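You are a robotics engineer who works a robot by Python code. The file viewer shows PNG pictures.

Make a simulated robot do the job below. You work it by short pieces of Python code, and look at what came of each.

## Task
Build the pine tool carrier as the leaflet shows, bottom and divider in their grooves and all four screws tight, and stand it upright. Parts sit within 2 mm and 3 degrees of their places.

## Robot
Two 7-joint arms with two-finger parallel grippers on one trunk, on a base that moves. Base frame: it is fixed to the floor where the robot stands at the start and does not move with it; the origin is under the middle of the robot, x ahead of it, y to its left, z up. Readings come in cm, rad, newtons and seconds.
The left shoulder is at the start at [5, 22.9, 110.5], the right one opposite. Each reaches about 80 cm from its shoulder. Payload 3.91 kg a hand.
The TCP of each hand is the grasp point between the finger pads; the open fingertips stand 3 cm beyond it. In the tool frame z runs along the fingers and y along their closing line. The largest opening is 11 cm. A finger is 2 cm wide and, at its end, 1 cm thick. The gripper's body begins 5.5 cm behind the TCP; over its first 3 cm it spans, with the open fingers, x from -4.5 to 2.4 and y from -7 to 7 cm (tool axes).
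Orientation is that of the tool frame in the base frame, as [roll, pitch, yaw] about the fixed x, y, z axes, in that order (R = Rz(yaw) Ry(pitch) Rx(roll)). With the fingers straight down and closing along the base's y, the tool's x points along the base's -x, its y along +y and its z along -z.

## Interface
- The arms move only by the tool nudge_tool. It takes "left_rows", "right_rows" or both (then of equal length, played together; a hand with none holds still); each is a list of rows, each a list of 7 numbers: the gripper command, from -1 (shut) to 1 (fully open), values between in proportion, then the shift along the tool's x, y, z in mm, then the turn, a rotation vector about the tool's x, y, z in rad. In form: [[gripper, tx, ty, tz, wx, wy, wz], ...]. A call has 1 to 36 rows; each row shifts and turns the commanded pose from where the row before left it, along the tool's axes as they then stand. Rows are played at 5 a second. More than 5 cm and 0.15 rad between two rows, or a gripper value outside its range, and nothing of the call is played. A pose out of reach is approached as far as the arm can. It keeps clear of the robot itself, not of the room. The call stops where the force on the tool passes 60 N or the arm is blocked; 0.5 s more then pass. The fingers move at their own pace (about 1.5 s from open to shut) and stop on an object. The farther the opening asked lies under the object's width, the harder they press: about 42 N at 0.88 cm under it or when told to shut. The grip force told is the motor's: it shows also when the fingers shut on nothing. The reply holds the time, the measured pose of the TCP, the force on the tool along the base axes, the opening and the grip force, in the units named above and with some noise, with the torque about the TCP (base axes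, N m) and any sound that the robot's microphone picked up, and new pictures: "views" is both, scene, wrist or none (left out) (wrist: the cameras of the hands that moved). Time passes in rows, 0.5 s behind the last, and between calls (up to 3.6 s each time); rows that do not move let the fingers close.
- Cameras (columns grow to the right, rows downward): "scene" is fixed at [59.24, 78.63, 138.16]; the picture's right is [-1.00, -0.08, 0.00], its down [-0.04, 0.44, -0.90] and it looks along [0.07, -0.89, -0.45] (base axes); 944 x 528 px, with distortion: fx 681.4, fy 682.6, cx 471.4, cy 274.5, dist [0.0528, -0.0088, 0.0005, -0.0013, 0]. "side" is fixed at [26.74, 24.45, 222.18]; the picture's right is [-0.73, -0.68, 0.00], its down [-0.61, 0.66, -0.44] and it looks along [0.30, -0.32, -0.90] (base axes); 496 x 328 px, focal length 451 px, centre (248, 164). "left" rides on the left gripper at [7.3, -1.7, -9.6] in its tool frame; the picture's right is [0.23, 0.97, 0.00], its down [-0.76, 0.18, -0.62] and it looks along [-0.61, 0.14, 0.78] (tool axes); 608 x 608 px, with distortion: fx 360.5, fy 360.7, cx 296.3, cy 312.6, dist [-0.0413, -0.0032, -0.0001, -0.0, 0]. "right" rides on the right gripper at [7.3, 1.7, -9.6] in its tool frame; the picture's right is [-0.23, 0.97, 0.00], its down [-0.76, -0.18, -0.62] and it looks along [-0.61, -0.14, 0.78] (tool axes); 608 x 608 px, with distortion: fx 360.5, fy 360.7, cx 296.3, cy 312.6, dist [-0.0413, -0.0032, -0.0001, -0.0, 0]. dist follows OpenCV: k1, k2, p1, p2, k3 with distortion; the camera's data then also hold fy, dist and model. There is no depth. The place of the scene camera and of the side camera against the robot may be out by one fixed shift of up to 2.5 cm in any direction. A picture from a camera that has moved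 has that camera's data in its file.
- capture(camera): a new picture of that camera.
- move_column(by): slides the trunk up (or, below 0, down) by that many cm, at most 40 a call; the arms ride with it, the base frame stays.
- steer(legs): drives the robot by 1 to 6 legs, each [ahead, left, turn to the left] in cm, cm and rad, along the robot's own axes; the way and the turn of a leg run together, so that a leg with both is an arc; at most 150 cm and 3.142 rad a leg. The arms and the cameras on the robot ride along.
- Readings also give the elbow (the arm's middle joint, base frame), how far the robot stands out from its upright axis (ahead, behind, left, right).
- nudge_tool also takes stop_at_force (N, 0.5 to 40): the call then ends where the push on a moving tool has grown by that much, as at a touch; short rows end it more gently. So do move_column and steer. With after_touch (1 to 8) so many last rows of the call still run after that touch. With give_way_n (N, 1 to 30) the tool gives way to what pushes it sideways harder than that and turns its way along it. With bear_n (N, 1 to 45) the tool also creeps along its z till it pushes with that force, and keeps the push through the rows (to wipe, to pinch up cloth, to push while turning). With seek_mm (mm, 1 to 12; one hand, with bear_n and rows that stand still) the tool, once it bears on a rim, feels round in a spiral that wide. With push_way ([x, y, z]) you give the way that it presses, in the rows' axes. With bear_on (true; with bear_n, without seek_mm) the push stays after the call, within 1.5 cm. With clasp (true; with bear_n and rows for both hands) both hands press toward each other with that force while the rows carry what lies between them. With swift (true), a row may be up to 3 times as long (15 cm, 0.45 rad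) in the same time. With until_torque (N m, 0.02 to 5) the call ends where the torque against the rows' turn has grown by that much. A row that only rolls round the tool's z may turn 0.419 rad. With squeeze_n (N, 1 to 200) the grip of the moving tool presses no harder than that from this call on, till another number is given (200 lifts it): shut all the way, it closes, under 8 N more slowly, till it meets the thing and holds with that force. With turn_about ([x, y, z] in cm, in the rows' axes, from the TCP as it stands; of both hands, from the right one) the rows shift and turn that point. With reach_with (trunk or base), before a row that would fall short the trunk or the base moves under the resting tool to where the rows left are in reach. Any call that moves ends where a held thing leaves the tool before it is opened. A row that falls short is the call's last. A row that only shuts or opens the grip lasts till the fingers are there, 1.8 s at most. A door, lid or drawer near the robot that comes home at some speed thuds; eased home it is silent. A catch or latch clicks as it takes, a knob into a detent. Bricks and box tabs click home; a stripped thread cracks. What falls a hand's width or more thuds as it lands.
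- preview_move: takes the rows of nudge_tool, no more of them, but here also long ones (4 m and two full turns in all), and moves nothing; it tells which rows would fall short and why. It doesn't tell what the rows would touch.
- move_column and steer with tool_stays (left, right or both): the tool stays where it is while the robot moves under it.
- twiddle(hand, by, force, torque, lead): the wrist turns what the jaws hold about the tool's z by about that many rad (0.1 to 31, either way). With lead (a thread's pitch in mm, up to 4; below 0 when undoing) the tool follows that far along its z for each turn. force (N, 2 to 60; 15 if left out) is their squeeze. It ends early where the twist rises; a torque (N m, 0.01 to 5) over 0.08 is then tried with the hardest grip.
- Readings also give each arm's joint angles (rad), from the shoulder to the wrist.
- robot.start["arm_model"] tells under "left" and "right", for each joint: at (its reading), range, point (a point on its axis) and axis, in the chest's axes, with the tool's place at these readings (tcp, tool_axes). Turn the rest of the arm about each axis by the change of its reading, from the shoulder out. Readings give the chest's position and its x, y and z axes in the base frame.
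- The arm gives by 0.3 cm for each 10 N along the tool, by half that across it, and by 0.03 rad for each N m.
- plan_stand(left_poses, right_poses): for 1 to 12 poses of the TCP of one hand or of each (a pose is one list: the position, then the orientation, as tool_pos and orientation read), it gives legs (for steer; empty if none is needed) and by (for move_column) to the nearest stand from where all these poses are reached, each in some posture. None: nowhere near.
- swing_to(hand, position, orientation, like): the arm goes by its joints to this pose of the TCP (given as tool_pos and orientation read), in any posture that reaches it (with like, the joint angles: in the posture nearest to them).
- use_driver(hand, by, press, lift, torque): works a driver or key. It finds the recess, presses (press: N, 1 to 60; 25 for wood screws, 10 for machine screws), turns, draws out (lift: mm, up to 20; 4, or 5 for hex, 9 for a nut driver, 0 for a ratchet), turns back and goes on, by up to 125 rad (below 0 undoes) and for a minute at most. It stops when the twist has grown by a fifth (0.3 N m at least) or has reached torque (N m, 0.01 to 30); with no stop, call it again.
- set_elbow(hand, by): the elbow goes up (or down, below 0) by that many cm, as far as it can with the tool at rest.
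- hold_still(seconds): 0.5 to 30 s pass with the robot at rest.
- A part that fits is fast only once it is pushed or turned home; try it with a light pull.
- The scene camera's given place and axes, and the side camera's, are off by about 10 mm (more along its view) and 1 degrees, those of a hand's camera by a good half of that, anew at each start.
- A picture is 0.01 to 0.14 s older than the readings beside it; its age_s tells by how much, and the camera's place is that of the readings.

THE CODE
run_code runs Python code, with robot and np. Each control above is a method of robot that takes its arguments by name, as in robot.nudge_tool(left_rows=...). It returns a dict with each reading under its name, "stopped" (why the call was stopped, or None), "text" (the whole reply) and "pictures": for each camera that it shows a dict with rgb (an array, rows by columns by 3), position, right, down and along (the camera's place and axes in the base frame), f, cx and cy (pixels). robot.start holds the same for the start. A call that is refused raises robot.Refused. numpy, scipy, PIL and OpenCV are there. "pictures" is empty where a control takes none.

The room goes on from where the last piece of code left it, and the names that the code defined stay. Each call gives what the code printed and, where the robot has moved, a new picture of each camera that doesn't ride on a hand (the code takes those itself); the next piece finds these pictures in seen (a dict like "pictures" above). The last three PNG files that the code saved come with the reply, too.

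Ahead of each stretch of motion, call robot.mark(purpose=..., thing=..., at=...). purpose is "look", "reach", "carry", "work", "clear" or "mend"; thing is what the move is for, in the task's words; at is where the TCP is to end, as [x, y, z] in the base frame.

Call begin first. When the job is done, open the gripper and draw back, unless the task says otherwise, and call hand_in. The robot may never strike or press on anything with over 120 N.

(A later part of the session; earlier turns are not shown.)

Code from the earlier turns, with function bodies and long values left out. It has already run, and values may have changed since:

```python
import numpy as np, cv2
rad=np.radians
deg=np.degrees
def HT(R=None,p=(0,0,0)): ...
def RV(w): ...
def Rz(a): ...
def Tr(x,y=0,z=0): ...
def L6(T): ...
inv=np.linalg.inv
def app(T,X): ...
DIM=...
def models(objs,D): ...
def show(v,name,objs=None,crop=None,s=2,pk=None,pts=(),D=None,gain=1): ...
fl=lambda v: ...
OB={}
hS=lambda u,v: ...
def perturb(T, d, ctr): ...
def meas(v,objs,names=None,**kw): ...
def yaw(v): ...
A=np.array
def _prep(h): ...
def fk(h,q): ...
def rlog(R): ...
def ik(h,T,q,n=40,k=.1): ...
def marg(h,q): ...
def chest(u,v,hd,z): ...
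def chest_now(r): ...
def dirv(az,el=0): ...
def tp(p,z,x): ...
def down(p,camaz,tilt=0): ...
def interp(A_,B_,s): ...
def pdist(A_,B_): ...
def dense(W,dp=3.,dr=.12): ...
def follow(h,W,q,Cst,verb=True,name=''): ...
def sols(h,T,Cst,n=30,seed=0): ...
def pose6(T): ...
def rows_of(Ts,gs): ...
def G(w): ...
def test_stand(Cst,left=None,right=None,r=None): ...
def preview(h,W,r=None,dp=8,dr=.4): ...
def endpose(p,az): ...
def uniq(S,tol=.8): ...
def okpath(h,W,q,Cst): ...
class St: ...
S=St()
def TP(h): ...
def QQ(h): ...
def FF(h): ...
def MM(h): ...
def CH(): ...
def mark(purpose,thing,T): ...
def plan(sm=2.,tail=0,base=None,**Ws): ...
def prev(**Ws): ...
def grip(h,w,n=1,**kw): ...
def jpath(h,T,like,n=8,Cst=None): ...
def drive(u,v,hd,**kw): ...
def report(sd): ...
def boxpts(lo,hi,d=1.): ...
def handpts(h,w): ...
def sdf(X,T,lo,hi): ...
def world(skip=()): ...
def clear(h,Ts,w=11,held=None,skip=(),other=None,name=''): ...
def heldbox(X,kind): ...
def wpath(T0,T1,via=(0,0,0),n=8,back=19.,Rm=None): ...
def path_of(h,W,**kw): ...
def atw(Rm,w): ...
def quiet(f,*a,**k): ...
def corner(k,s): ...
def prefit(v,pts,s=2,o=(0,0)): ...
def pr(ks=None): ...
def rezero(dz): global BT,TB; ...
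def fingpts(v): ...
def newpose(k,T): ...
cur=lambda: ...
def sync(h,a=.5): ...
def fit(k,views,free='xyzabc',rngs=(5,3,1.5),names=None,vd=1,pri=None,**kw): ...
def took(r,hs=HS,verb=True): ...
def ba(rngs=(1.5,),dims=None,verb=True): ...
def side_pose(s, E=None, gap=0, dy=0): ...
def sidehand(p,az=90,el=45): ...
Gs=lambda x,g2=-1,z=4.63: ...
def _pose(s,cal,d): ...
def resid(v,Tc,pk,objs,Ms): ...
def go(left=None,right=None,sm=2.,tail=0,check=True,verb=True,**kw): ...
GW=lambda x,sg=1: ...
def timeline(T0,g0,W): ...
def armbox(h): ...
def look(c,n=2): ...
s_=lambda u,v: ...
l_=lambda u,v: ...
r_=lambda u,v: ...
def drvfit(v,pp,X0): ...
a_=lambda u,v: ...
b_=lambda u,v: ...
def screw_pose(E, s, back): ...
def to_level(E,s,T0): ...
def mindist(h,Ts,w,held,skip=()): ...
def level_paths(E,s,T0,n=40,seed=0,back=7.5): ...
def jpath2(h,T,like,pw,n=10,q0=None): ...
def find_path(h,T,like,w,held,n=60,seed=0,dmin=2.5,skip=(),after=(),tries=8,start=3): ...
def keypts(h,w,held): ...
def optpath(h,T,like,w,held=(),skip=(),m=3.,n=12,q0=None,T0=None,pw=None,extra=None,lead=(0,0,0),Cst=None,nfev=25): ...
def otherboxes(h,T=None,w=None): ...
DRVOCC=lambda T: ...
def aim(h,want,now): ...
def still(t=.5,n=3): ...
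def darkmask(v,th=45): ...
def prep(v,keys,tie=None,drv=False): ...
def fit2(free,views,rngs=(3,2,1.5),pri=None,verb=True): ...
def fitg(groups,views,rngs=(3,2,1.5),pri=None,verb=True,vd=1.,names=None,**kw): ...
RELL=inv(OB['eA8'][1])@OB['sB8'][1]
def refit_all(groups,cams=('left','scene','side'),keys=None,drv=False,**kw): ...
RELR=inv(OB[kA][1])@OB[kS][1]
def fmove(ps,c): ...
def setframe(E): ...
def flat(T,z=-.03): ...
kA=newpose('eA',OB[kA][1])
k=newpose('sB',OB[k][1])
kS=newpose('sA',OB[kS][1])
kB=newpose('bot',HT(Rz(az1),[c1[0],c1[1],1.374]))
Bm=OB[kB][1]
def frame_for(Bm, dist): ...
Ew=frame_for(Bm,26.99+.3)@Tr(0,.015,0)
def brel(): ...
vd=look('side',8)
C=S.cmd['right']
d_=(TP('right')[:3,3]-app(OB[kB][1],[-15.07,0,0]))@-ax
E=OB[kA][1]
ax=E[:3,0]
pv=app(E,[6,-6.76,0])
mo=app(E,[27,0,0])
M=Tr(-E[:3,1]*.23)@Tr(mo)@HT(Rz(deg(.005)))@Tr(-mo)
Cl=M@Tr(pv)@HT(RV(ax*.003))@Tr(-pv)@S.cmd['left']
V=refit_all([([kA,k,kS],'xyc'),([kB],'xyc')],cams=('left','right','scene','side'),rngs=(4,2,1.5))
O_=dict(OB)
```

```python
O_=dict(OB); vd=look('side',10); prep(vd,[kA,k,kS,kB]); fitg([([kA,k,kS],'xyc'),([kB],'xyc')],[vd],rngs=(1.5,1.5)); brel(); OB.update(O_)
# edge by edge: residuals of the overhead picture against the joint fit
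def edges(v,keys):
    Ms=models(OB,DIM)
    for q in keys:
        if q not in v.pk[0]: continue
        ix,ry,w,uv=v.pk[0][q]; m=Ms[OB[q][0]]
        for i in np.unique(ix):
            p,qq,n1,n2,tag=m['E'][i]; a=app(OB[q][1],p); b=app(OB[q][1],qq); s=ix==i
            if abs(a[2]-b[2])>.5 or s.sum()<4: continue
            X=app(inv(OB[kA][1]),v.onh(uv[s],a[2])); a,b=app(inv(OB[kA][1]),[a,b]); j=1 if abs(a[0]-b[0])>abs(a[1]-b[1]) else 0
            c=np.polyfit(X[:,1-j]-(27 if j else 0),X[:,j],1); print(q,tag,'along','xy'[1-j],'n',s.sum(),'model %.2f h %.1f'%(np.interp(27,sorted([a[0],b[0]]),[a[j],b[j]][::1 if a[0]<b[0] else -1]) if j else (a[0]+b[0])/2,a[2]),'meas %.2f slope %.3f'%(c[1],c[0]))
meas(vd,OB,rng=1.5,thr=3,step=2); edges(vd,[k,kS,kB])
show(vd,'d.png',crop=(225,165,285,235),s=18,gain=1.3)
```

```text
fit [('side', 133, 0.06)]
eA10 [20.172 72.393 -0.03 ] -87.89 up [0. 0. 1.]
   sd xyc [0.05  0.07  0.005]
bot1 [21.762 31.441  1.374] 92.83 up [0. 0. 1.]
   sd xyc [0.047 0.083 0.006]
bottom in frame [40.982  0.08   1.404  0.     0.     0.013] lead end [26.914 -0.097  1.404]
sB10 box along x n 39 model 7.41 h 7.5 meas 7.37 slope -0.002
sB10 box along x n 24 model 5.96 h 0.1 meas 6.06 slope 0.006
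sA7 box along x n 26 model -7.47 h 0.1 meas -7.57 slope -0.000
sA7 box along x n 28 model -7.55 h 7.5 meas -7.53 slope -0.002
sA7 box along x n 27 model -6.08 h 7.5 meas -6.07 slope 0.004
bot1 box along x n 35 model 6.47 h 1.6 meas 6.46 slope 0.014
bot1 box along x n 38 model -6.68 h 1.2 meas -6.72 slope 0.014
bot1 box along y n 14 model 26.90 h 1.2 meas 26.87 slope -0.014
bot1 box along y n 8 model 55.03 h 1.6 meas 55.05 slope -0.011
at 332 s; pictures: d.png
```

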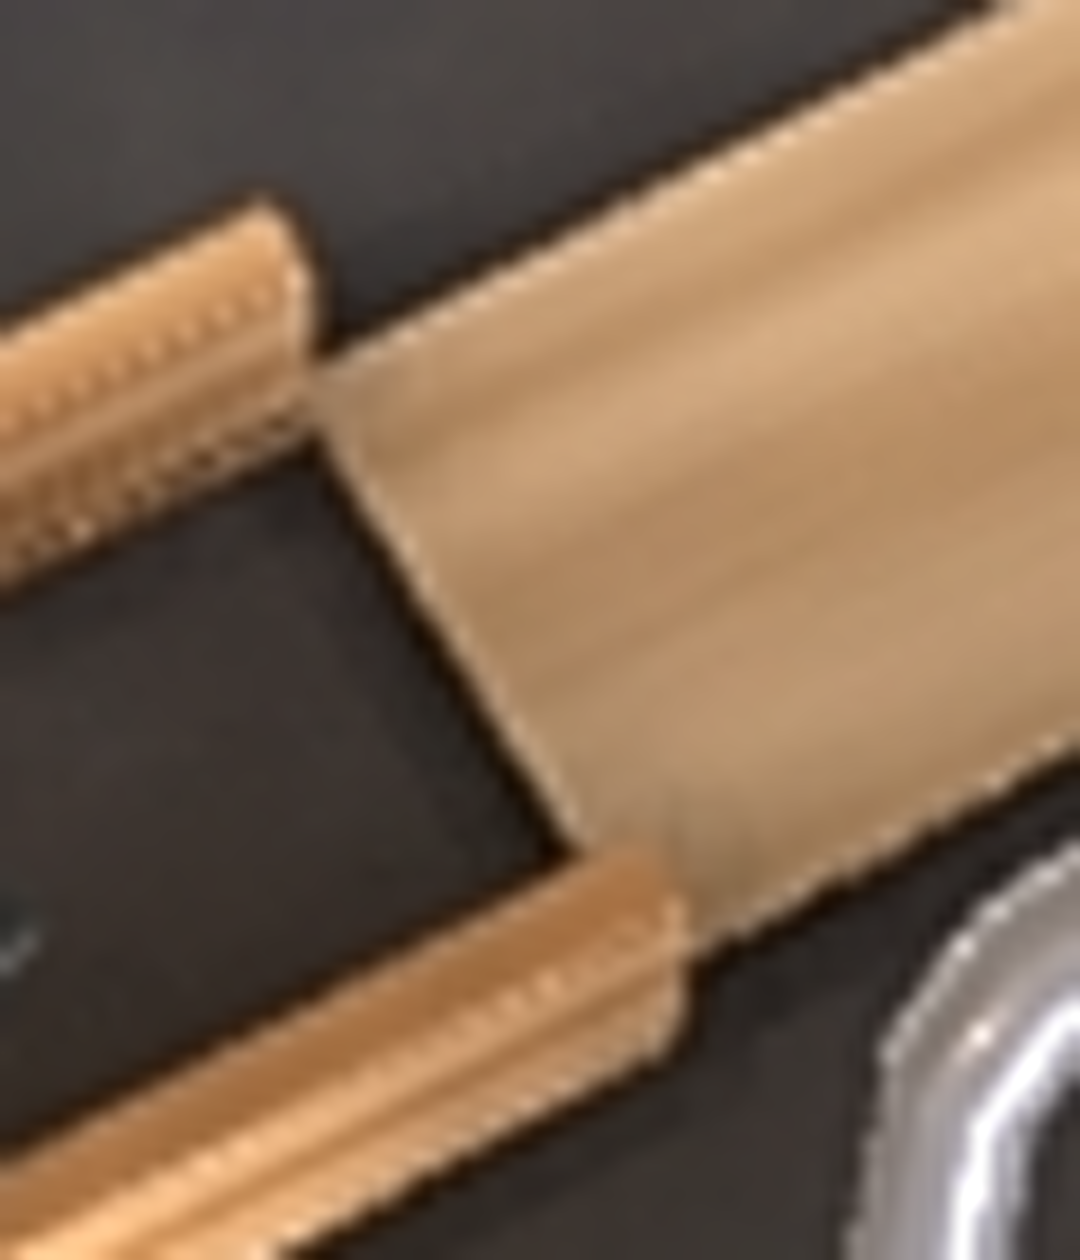

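```python
E=OB[kA][1]; ax=E[:3,0]; C=S.cmd['right']; R0=TP('right')
Cy=HT(Rz(-.25)@C[:3,:3],C[:3,3])
mark('work','bottom into the grooves',Tr(-ax*3)@C)
go(right=[(Tr(-ax*.8)@Cy,.2),(Tr(-ax*2.8)@Cy,.4)],sm=1,stop_at_force=8)
still(.5,1); print(FF('left'),MM('left'))
d_=(TP('right')[:3,3]-R0[:3,3])@-ax; print('moved',d_); OB[kB]=('bottom',Tr(-ax*d_)@OB[kB][1])
V=refit_all([([kA,k,kS],'xyc'),([kB],'xyc')],cams=('left','right','scene','side'),rngs=(4,2,1.5)); brel()
show(V[3],'d.png',crop=(215,165,285,235),s=15)
```

```text
preview 10 rows: every row is in reach
STOP stopped in row 5 (right hand): the force on the tool changed by as much as was asked; the commanded pose now l
R [22.27 16.61  3.47] err [-0.1  -0.   -0.08] [-0.01   0.002  0.009] F [-0.1 -0.   0.7] M [-0.   -0.02  0.01] w 8.02 0.1 q [ 1.19  1.36 -1.55  1.93 -1.78  1.28 -0.81]
{'left': array([-0.5,  1.1, -2.6]), 'right': array([-0. , -0.3,  0.1])}
[-1.611  0.897 -2.4  ] [ 0.023  0.168 -0.02 ]
moved 0.2060501109153044
fit [('left', 80, 0.16), ('right', 135, 0.05), ('scene', 175, 0.11), ('side', 135, 0.11)]
eA10 [20.124 72.563 -0.03 ] -87.94 up [0. 0. 1.]
   sd xyc [0.017 0.02  0.001]
bot1 [21.618 31.673  1.374] 93.08 up [0. 0. 1.]
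   sd xyc [0.038 0.049 0.001]
bottom in frame [40.918  0.024  1.404  0.     0.     0.018] lead end [26.85  -0.228  1.404]
at 334 s; pictures: scene, side, d.png
```

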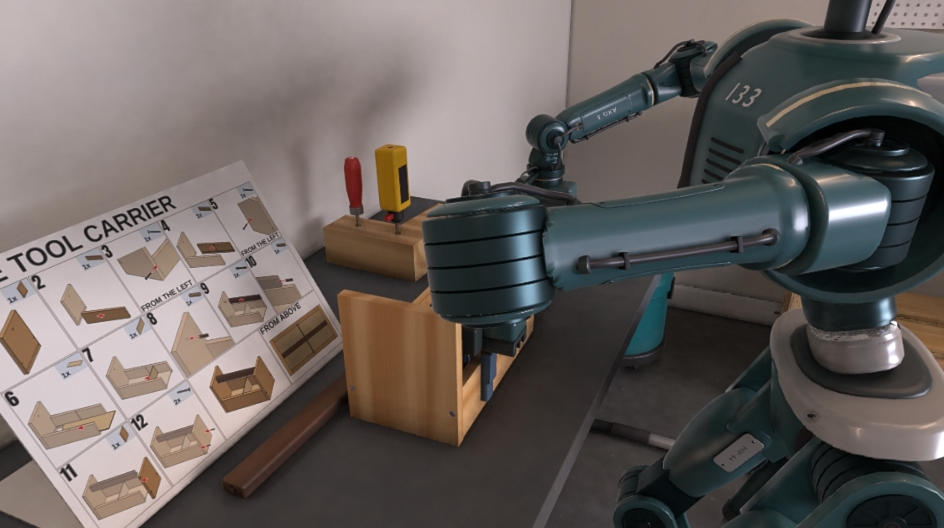

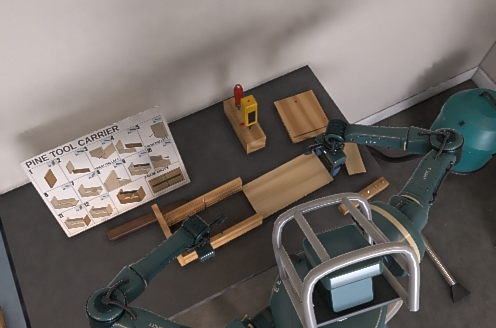

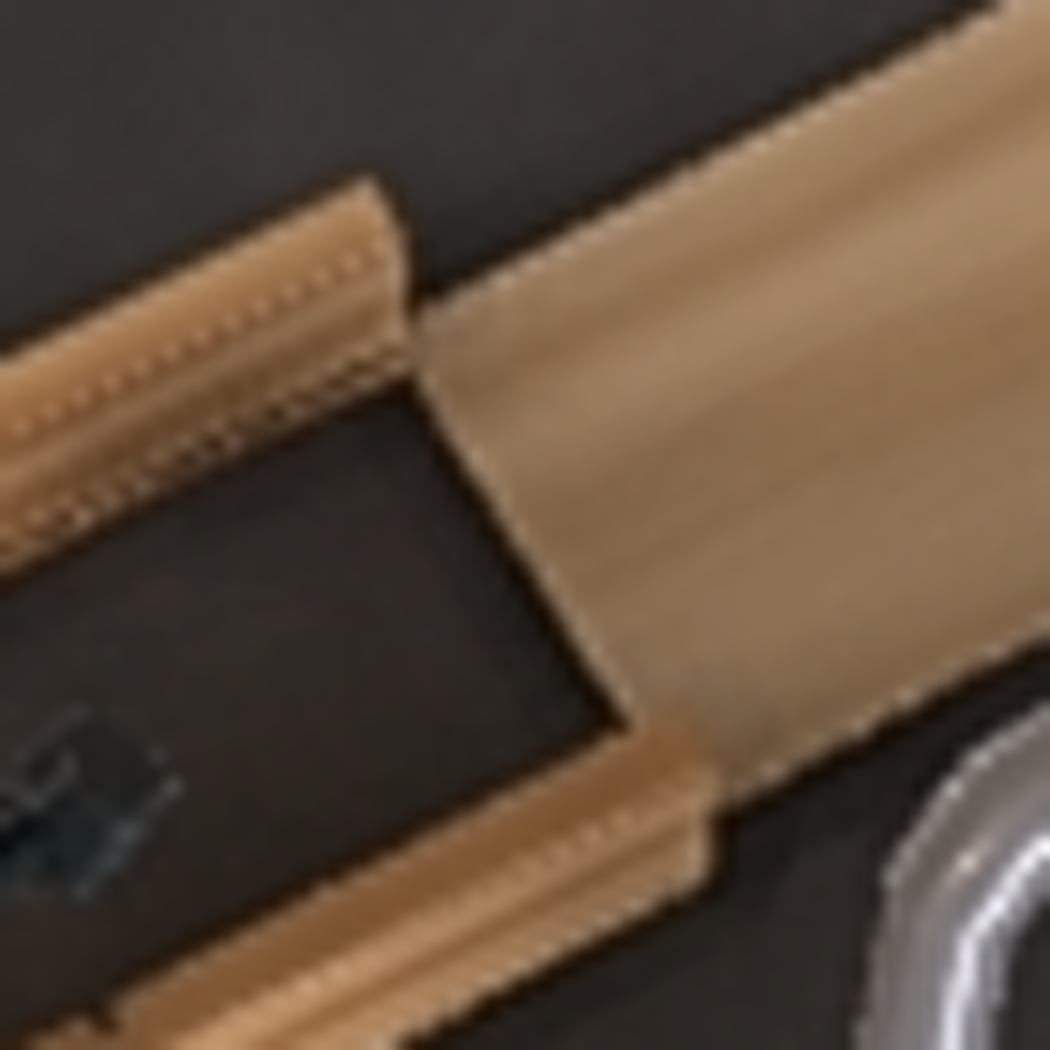

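```python
still(.5,5); z0=TP('left')[2,3]; print('z',z0,MM('left'))
E=OB[kA][1]; ax=E[:3,0]
M=Tr(-E[:3,1]*.2-ax*.1); Cl=M@S.cmd['left']
mark('mend','frame (line its grooves up with the bottom)',Cl)
go(left=[(Cl,-2),(Tr(0,0,-.3)@Cl,-2)],sm=1,tail=1,check=False)
still(.5,5); print('z',TP('left')[2,3],MM('left')); setframe(M@E)
V=refit_all([([kA,k,kS],'xyc'),([kB],'xyc')],cams=('left','right','scene','side'),rngs=(4,2,1.5)); brel()
vd=look('side',10); prep(vd,[kA,k,kS,kB]); meas(vd,OB,rng=1.5,thr=3,step=2); edges(vd,[k,kS,kB])
show(V[2],'s.png',cur(),crop=(430,290,560,460),s=7,gain=1.5)
```

```text
{'left': array([-0.9,  1.8, -3. ]), 'right': array([-0. , -1. ,  0.1])}
z 4.9199999999999875 [0.117 0.203 0.01 ]
L [13.5  66.01  4.87] err [0.09 0.09 0.54] [-0.001 -0.011 -0.004] F [2.7 0.2 2. ] M [ 0.15  0.28 -0.05] w 1.5 41.7 q [ 1.59  0.61 -1.96  1.98 -1.72  1.21 -0.34]
{'left': array([ 2.4, -0.3,  1.7]), 'right': array([-0.1,  0. , -0.3])}
z 4.86999999999999 [ 0.132  0.219 -0.03 ]
fit [('left', 283, 0.16), ('right', 176, 0.07), ('scene', 180, 0.12), ('side', 130, 0.07)]
eA10 [19.993 72.556 -0.03 ] -88.09 up [0. 0. 1.]
   sd xyc [0.016 0.018 0.001]
bot1 [21.587 31.676  1.374] 93.21 up [0. 0. 1.]
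   sd xyc [0.038 0.049 0.001]
bottom in frame [40.911  0.227  1.404  0.     0.     0.023] lead end [26.845 -0.091  1.404]
sB10 box along x n 39 model 7.41 h 7.5 meas 7.38 slope -0.002
sB10 box along x n 24 model 5.96 h 0.1 meas 5.92 slope -0.005
sA7 box along x n 25 model -7.47 h 0.1 meas -7.56 slope -0.000
sA7 box along x n 28 model -7.55 h 7.5 meas -7.56 slope -0.005
sA7 box along x n 27 model -6.08 h 7.5 meas -6.07 slope 0.004
bot1 box along x n 35 model 6.49 h 1.6 meas 6.53 slope 0.020
bot1 box along x n 38 model -6.66 h 1.2 meas -6.67 slope 0.023
bot1 box along y n 14 model 26.85 h 1.2 meas 26.81 slope -0.023
bot1 box along y n 8 model 54.98 h 1.6 meas 54.99 slope -0.023
at 341 s; pictures: scene, side, s.png
```

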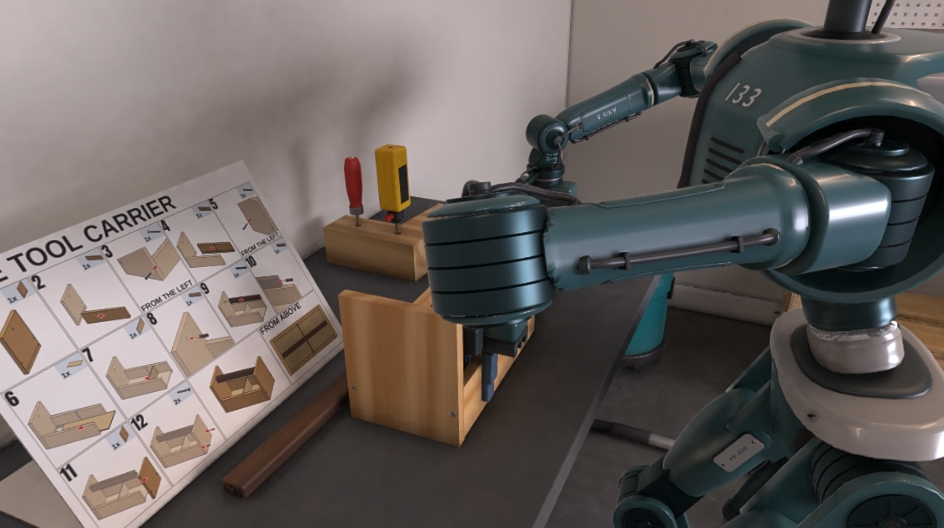

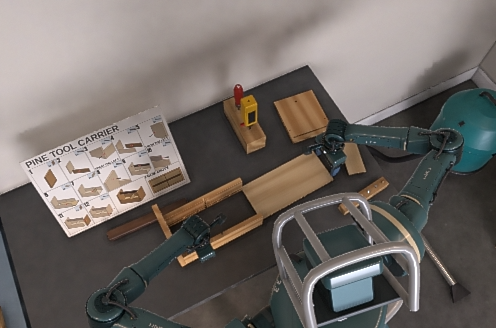

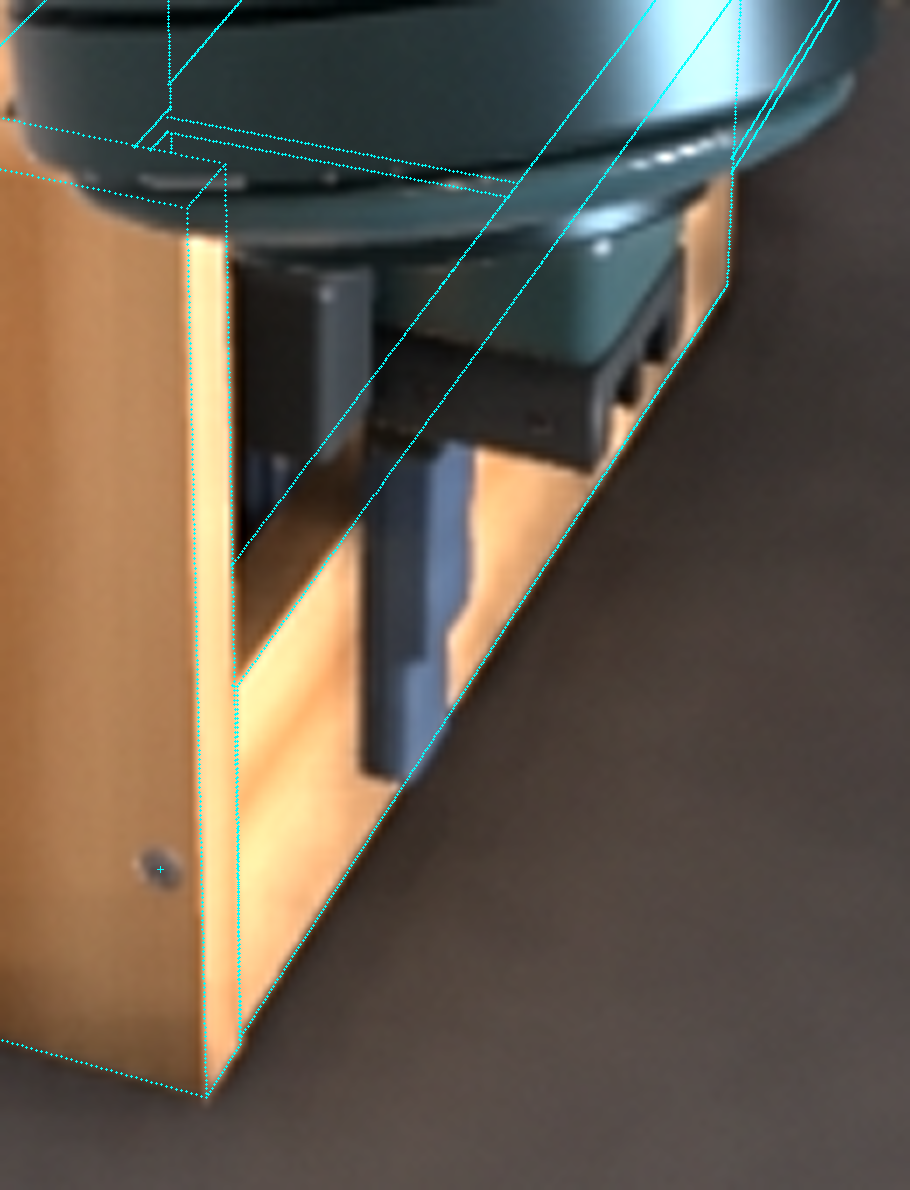

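```python
E=OB[kA][1]; ax=E[:3,0]; C=S.cmd['right']; R0=TP('right')
Cl=Tr(-E[:3,1]*.15)@S.cmd['left']
mark('work','bottom into the grooves',Tr(-ax*2.6)@C)
go(left=[(Cl,-2),(Cl,-9)],right=[(C,-2),(Tr(-ax*.8)@C,.2),(Tr(-ax*2.6)@C,-5)],sm=1,stop_at_force=9)
S.cmd['left']=Cl
still(.5,1); print(FF('left'),MM('left'))
d_=(TP('right')[:3,3]-R0[:3,3])@-ax; print('moved',d_); OB[kB]=('bottom',Tr(-ax*d_)@OB[kB][1])
V=refit_all([([kA,k,kS],'xyc'),([kB],'xyc')],cams=('left','right','scene','side'),rngs=(6,4,2,1.5)); brel()
show(V[3],'d.png',crop=(215,165,285,235),s=15)
```

```text
preview 12 rows: every row is in reach
L [13.41 66.08  4.82] err [0.15 0.16 0.49] [-0.001 -0.013 -0.004] F [ 2.9 -0.9  4.7] M [0.15 0.14 0.05] w 1.5 41.8 q [ 1.59  0.61 -1.96  1.98 -1.73  1.21 -0.34]
R [22.3  19.24  3.46] err [ 0.01  0.03 -0.09] [ 0.002  0.    -0.001] F [-1.1  0.1  0. ] M [0.03 0.01 0.03] w 8.02 0.1 q [ 1.19  1.32 -1.54  1.96 -1.79  1.29 -0.73]
{'left': array([ 2.6, -0.7,  4.1]), 'right': array([ 0.2, -0.3, -0. ])}
[ 2.247 -0.022  4.2  ] [ 0.157  0.239 -0.05 ]
moved 2.758058806312968
fit [('left', 349, 0.16), ('right', 162, 0.05), ('scene', 181, 0.13), ('side', 126, 0.13)]
eA10 [19.95  72.564 -0.03 ] -88.07 up [0. 0. 1.]
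   sd xyc [0.016 0.018 0.001]
bot1 [21.4   34.327  1.374] 92.57 up [0. 0. 1.]
   sd xyc [0.04  0.052 0.001]
bottom in frame [38.263  0.162  1.404  0.     0.     0.011] lead end [24.194  0.004  1.404]
at 344 s; pictures: scene, side, d.png
```

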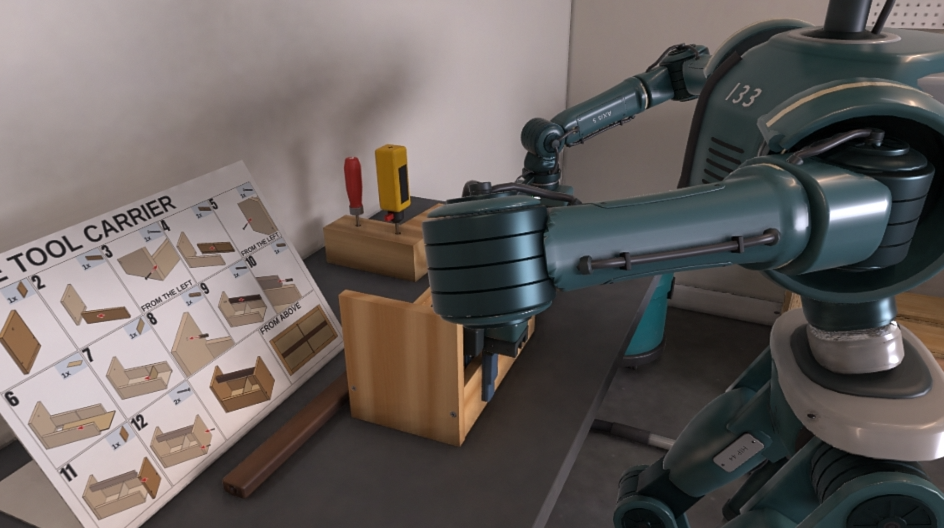

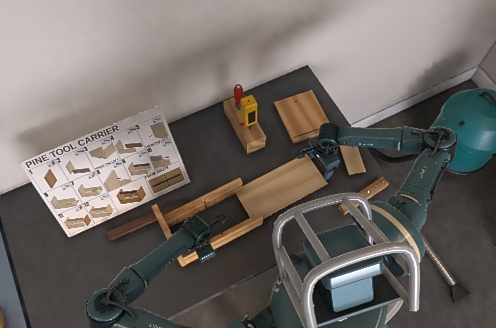

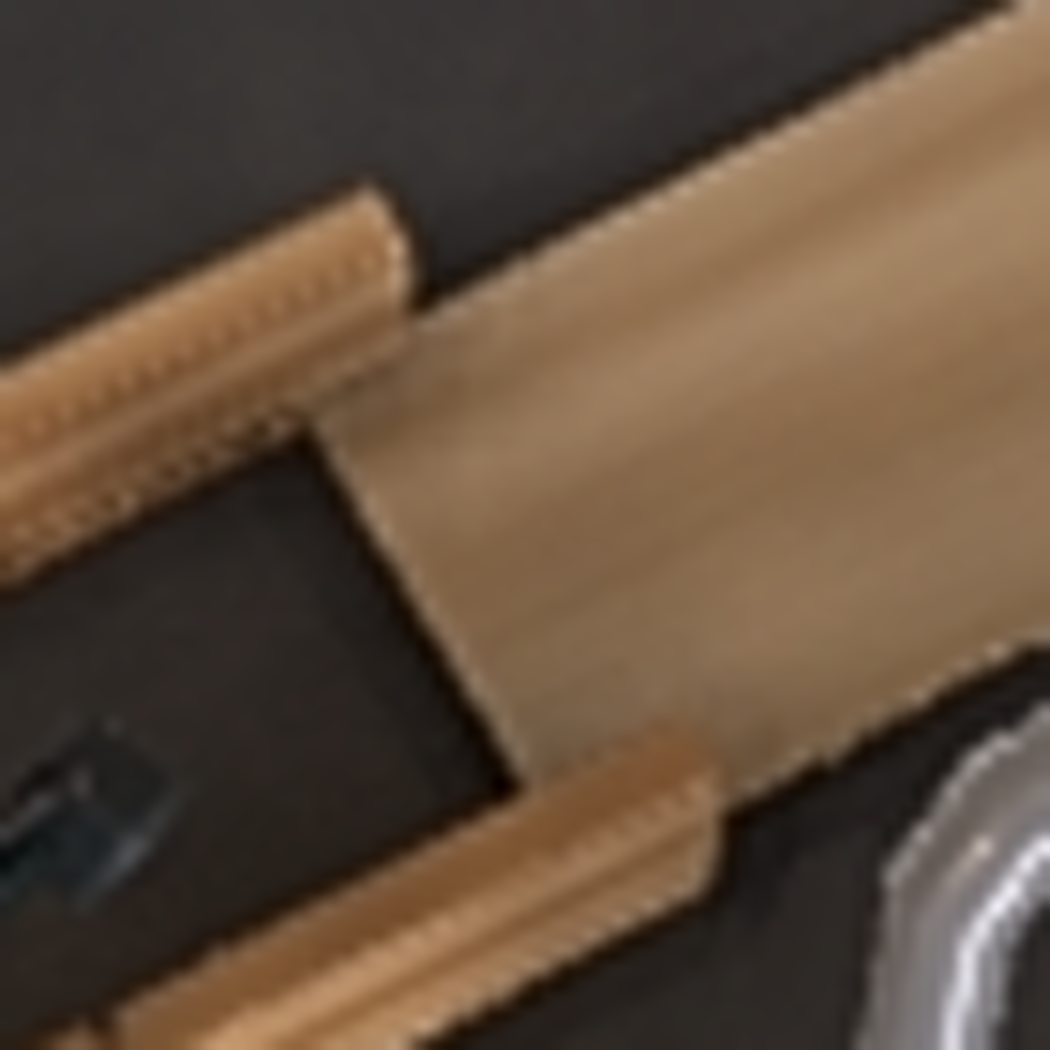

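```python
E=OB[kA][1]; C=S.cmd['left']; CR=S.cmd['right']; B0=OB[kB][1]
def axisE(pt,az,vm):   # frame with its axis through pt at azimuth az (towards End A) and its mouth at v=vm
    d_=dirv(az); m=A([pt[0],pt[1],0])+d_*(vm-pt[1])/d_[1]; return HT(Rz(az-180),m+d_*27+[0,0,-.03])
def lcmd(En,dz=0,du=.13): return Tr(du,0,dz)@En@inv(E)@C
def rcmd(En):
    d_=-En[:3,0]; e0=app(B0,[-14.07,0,0]); e1=En[:3,3]+d_*(e0[1]-En[1,3])/d_[1]; e1[2]=e0[2]
    return Tr(e1)@HT(Rz(yaw(d_)-92.2))@Tr(-e0)@CR
Es=[axisE((21.2,44.2),92.2,44.2),axisE((21.88,41),92.5,41),axisE((21.88,41),92.5,35)]
mark('work','frame onto the bottom',lcmd(Es[-1]))
go(left=[(lcmd(Es[0],.15),-3),(lcmd(Es[1],.15),-6),(lcmd(Es[2],.15),-12)],right=[(rcmd(Es[0]),-3),(rcmd(Es[1]),-6),(rcmd(Es[2]),-12)],sm=1.5,stop_at_force=12)
still(.5,1); print(FF('left'),MM('left'))
XE=inv(C)@E
setframe(flat(Tr(-.13,0,0)@S.cmd['left']@XE)); OB[kB]=('bottom',S.cmd['right']@inv(CR)@HT(Rz(92.2),B0[:3,3]+[.09,0,0]))
V=refit_all([([kA,k,kS],'xyc'),([kB],'xyc')],cams=('left','right','scene','side'),rngs=(8,5,3,1.5)); brel()
show(V[3],'d.png',cur(),crop=(160,130,360,280),s=7)
```

```text
preview 23 rows: every row is in reach
L [14.49 55.52  4.85] err [0.02 0.26 0.37] [ 0.001 -0.01  -0.002] F [ 0.1  0.8 -0.5] M [-0.06 -0.01  0.09] w 1.5 42.2 q [ 1.54  0.28 -1.89  1.83 -1.7   1.26 -0.15]
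R [23.03 19.28  3.4 ] err [-0.02  0.07 -0.15] [-0.001  0.     0.002] F [-0.5 -0.3 -0.8] M [-0.03  0.02  0.  ] w 8.02 0.0 q [ 1.19  1.3  -1.54  1.92 -1.79  1.3  -0.75]
{'left': array([-0.1,  1.1,  0.2]), 'right': array([-0.3, -0.1, -0.1])}
[-0.649  1.466  0.   ] [-0.129 -0.026  0.03 ]
fit [('left', 366, 0.09), ('right', 163, 0.07), ('scene', 123, 0.14), ('side', 106, 0.13)]
eA10 [20.93  62.102 -0.03 ] -87.28 up [0. 0. 1.]
   sd xyc [0.017 0.022 0.001]
bot1 [22.16  34.274  1.374] 92.42 up [0. 0. 1.]
   sd xyc [0.047 0.025 0.001]
bottom in frame [27.855 -0.095  1.404  0.     0.    -0.005] lead end [13.785 -0.019  1.404]
at 350 s; pictures: scene, side, d.png
```

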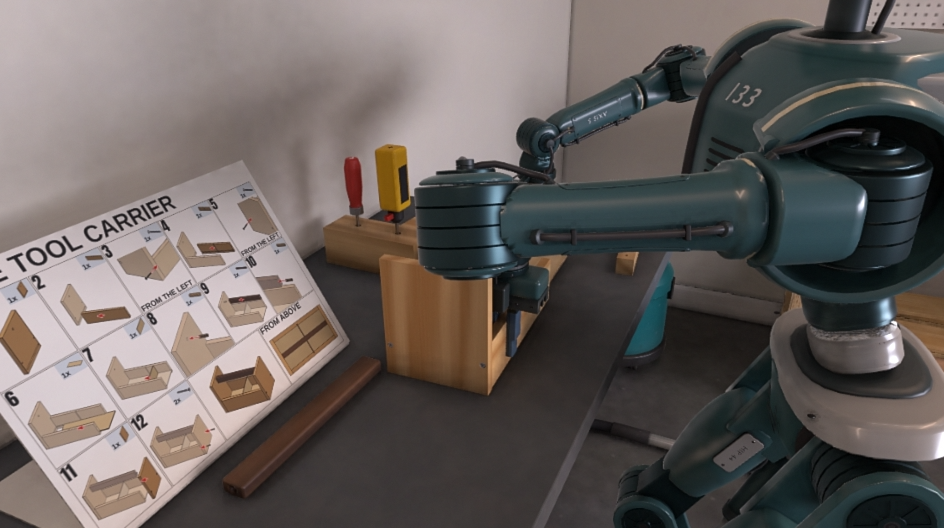

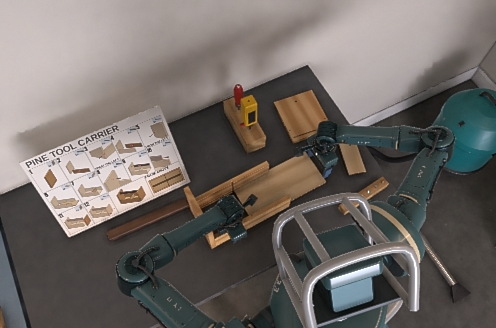

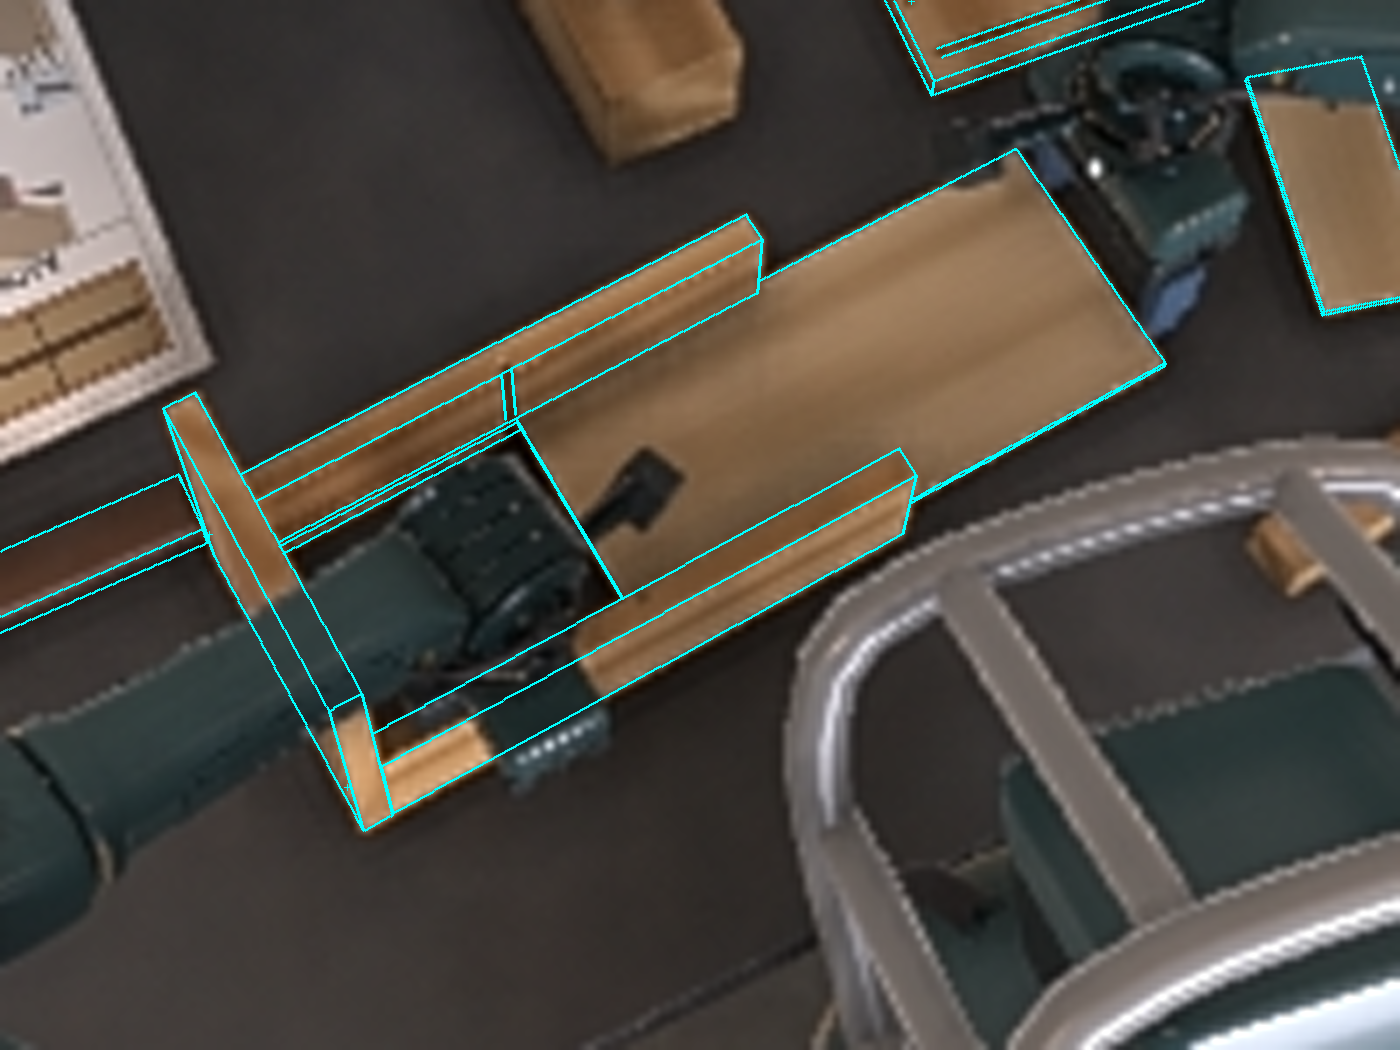

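```python
E=OB[kA][1]; C=S.cmd['left']; CR=S.cmd['right']; B0=OB[kB][1]
def rcmd(En):
    d_=-En[:3,0]; e0=app(B0,[-14.07,0,0]); e1=En[:3,3]+d_*(e0[1]-En[1,3])/d_[1]; e1[2]=e0[2]
    return Tr(e1)@HT(Rz(yaw(d_)-92.42))@Tr(-e0)@CR
Es=[axisE((22.1,36),91.8,32.5),axisE((22.0,34),88.83,25.5),axisE((22.0,34),88.83,21.9),axisE((22.0,34),88.83,20.2)]
print(np.round(app(B0,[-14.07,0,0]),2),[np.round(rcmd(e)[:3,3],2) for e in Es])
mark('work','frame onto the bottom',lcmd(Es[-1],0,0))
go(left=[(lcmd(Es[0],0,0),-5),(lcmd(Es[1],0,0),-14),(lcmd(Es[2],0,0),-7),(lcmd(Es[3],0,0),-7)],right=[(rcmd(Es[0]),-5),(rcmd(Es[1]),-14),(rcmd(Es[2]),-14)],sm=1.5,stop_at_force=12)
print(S.last['stopped']); still(.5,1); print(FF('left'),MM('left'))
XE=inv(C)@E
setframe(flat(S.cmd['left']@XE)); OB[kB]=('bottom',flat(S.cmd['right']@inv(CR)@B0,1.374))
V=refit_all([([kA,k,kS],'xyc'),([kB],'xyc')],cams=('left','right','scene','side'),rngs=(8,5,3,1.5)); brel()
show(V[0],'l.png',cur()); show(V[1],'r.png',cur())
```

```text
[22.75 20.22  1.37] [array([22.88, 19.21,  3.55]), array([21.95, 19.2 ,  3.55]), array([21.95, 19.2 ,  3.55]), array([21.95, 19.2 ,  3.55])]
preview 35 rows: every row is in reach
STOP stopped in row 35 (left hand): the force on the tool changed by as much as was asked; the commanded pose now l
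L [15.26 41.26  4.87] err [-0.1   0.    0.39] [ 0.002 -0.011 -0.003] F [ 0.  -0.3 -1.1] M [ 0.27  0.02 -0.02] w 1.5 42.5 q [ 1.48 -0.15 -1.83  1.47 -1.65  1.31 -0.15]
R [21.97 18.8   3.26] err [ 0.02 -0.39 -0.29] [-0.01  -0.     0.006] F [ 0.1 -1.8  0.7] M [-0.02 -0.02  0.04] w 8.02 0.0 q [ 1.18  1.32 -1.54  1.96 -1.81  1.3  -0.67]
stopped in row 35 (left hand): the force on the tool changed by as much as was asked; the commanded pose now lies on the row's line, as far along as the tool got
{'left': array([-1. , -0.4,  0.3]), 'right': array([-0.1, -0.7,  0.2])}
[-1.796 -1.198 -1.6  ] [0.35  0.119 0.14 ]
fit [('left', 205, 0.08), ('right', 160, 0.07), ('scene', 105, 0.17), ('side', 64, 0.17)]
eA10 [22.115 47.479 -0.03 ] -91.21 up [0. 0. 1.]
   sd xyc [0.019 0.027 0.001]
bot1 [21.896 33.998  1.374] 88.63 up [0. 0. 1.]
   sd xyc [0.04  0.029 0.002]
bottom in frame [13.482  0.066  1.404  0.     0.    -0.003] lead end [-0.587  0.106  1.404]
at 358 s; pictures: scene, side, l.png, r.png
```

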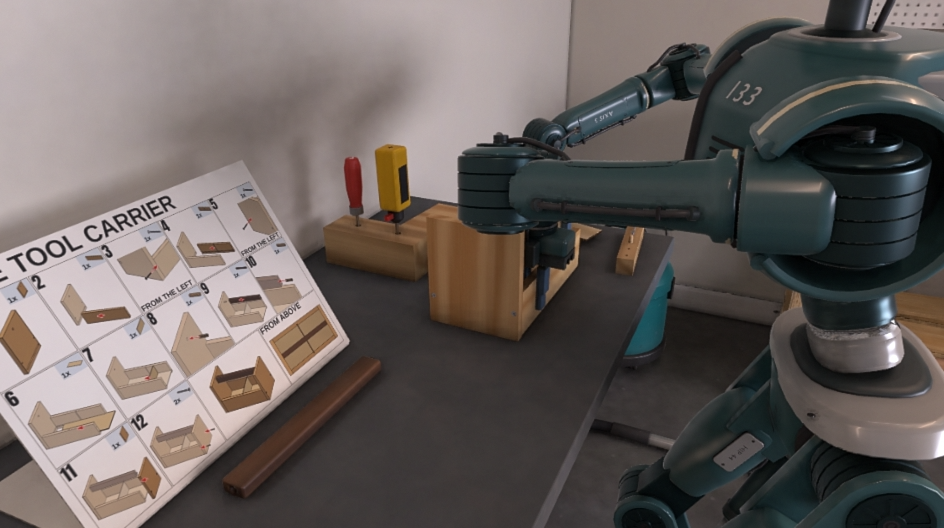

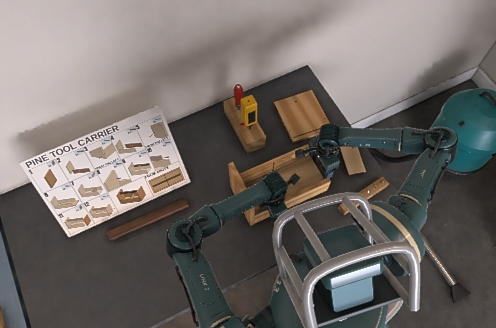

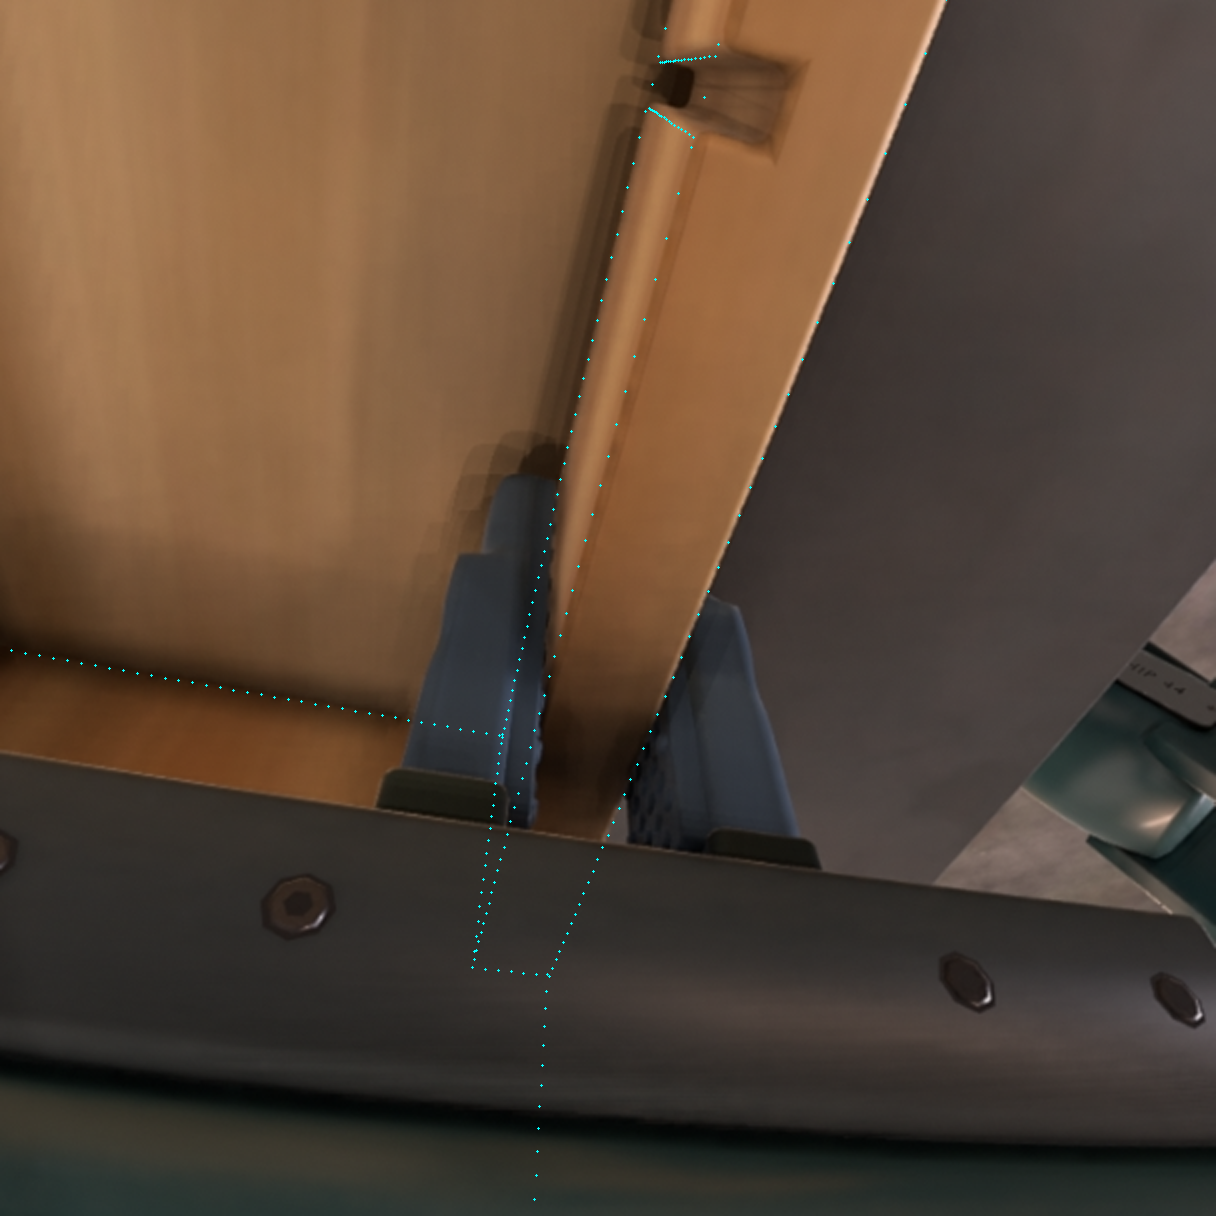

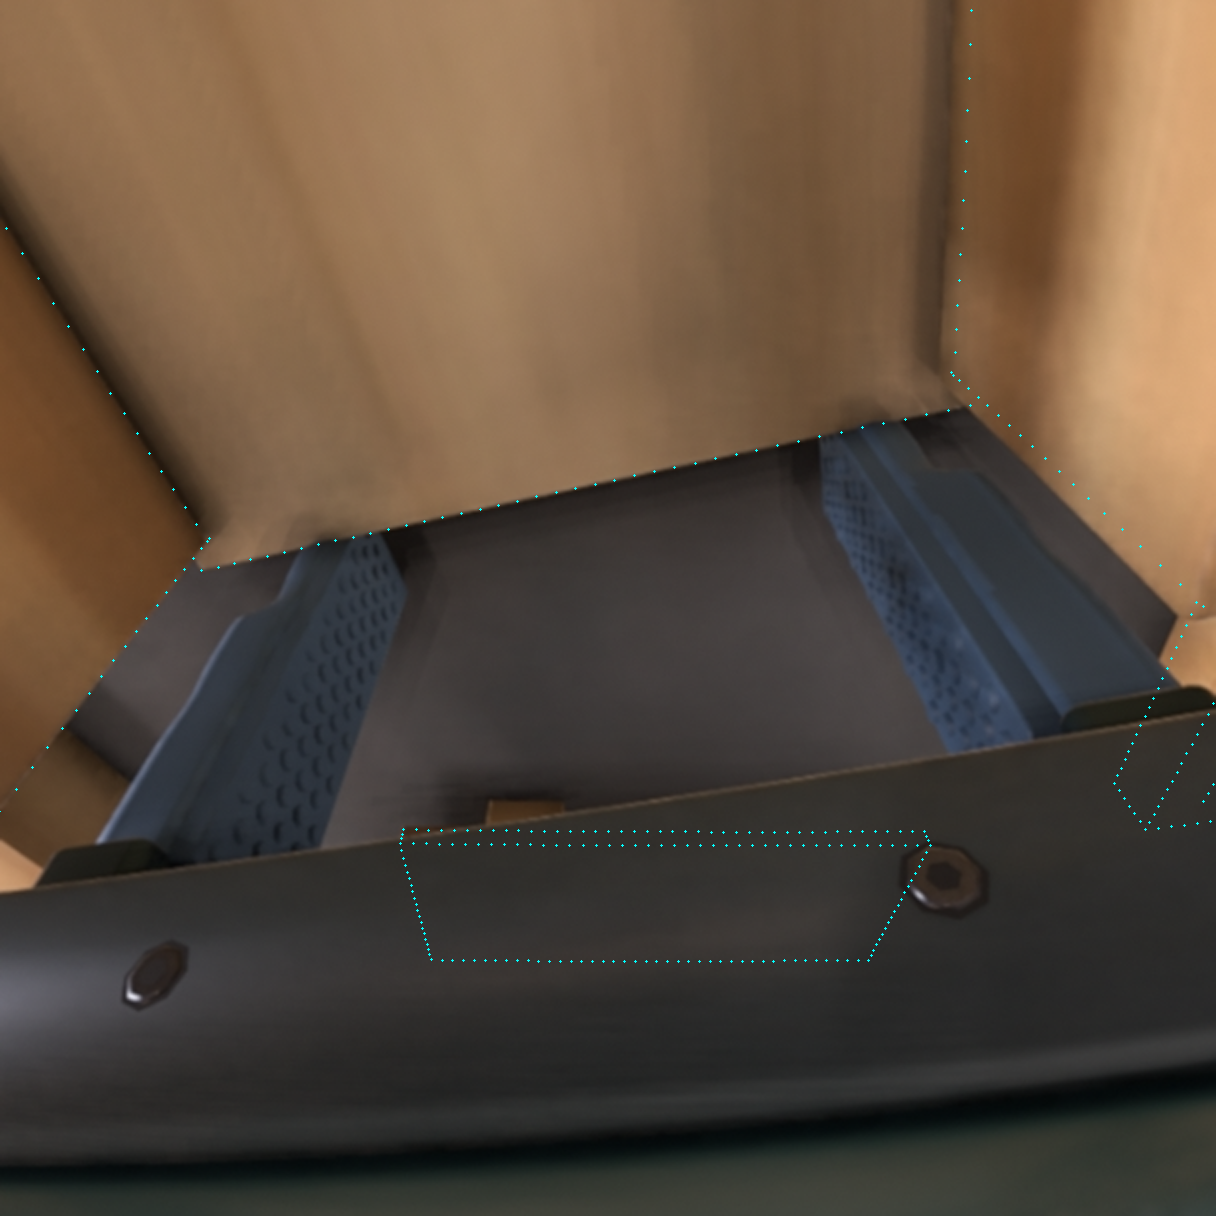

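```python
E=OB[kA][1]; RELB=Tr(13.49,0,1.404)@HT(Rz(180))
def setframe(E):
    OB[kA]=('end',E); OB[k]=('side',E@RELL); OB[kS]=('side',E@RELR); OB[kB]=('bottom',E@RELB)
setframe(E); FR=[kA,k,kS,kB]
Dv=OB['div'][1]; print(np.round(Dv,3))
azd=74.44; Pg=down(np.r_[(Dv[:3,3]+2.7*dirv(azd-90))[:2],3.6],azd+90); XD=inv(Pg)@Dv
C=S.cmd['right']
WR=[(Tr(0,-1.2,1.5)@C,1.5,8.2),(HT(interp(C,Pg,.35)[:3,:3],[22.3,12.5,7.6]),3,8.2),(Tr(0,0,3.2)@Pg,3,8.2)]
clear('right',path_of('right',WR)[1:],8.2,other=([TP('left')],1.5)); clear('right',[Pg],8.2)
slot=E@Tr(13.53,0,0); print(np.round(slot[:3,3],2))
Rh=Tr(0,0,0)@HT(Rz(88.8-azd)@RV(dirv(azd-90)*rad(90))@Pg[:3,:3]); print('hand z',np.round(Rh[:3,2],2),'x',np.round(Rh[:3,0],2))
Ph=Rh.copy(); Ph[:3,3]=slot[:3,3]+[0,0,17]-Rh[:3,:3]@XD[:3,3]; Dh=Ph@XD; print(np.round(Dh,2))
W2=[Tr(0,0,4)@Pg]+wpath(Tr(0,0,4)@Pg,Ph,via=(0,-3,3))
follow('right',[C]+[w[0] for w in WR]+[Pg]+W2,QQ('right'),CH())
clear('right',W2,5.7,heldbox(XD,'div'),skip=('div',))
Lh=down(Dh[:3,3]+[0,0,2.94+1.],yaw(E[:3,0])-90)
follow('left',[TP('left'),Tr(0,0,8)@TP('left'),Tr(0,0,5)@Lh,Lh,Tr(0,0,-12.5)@Lh],QQ('left'),CH());
prev(right=WR+[Pg]+W2); prev(left=[Tr(0,0,8)@TP('left'),Tr(0,0,5)@Lh,Lh,Tr(0,0,-12.5)@Lh])
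```

```text
[[ 0.     0.963  0.268 20.52 ]
 [ 0.    -0.268  0.963  7.251]
 [ 1.     0.     0.     1.416]
 [ 0.     0.     0.     1.   ]]
clear right  [('fing', 'bot', -0.0, 0), ('fing', 'sB', 0.6, 0), ('fing', 'table', 0.8, 0), ('fing', 'sA', 0.9, 0), ('body', 'sA', 1.8, 0)]
clear right  [('fing', 'table', 0.6, 0), ('fing', 'div', 1.2, 0)]
[21.83 33.95 -0.03]
hand z [0.02 1.   0.  ] x [-1.    0.02  0.  ]
[[-0.02  1.    0.   21.83]
 [-1.   -0.02 -0.   33.95]
 [-0.   -0.    1.   16.97]
 [ 0.    0.    0.    1.  ]]
 right err 0.001 jump 1.10 marg [1.15 0.66 1.04 0.54 1.06 0.28 0.13] q [ 0.2   0.26  0.42  1.72 -1.33  1.73 -2.7 ] elbow [-3. 18.  6.]
clear right  [('held', 'sA', 0.6, 4), ('held', 'sB', 0.8, 4), ('fing', 'sB', 1.8, 5), ('body', 'sB', 2.4, 7), ('fing', 'table', 4.4, 1)]
 left err 0.152 jump 0.15 marg [1.12 0.   0.75 0.79 1.09 0.36 0.94] q [ 1.36 -0.4  -1.57  0.86 -1.77  1.52 -2.04] elbow [ 8. 62. 29.]
preview 27 rows: every row is in reach
preview 21 rows: left hand would fall short: row 15, 16, 20 (row 15: joint 2 at its end (1 is at the shoulder); short by 0.7 cm and 0.087 rad; no clear posture reaches the last pose from here; it does with the base 10.0 cm ahead and 0.0 to the left; it does with the tool turned by [-0.244, 0.105, 0.0] rad about the base axes; with reach_with the robot looks for a place from which the rows are in reach)
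at 358 s; pictures: scene, side
```

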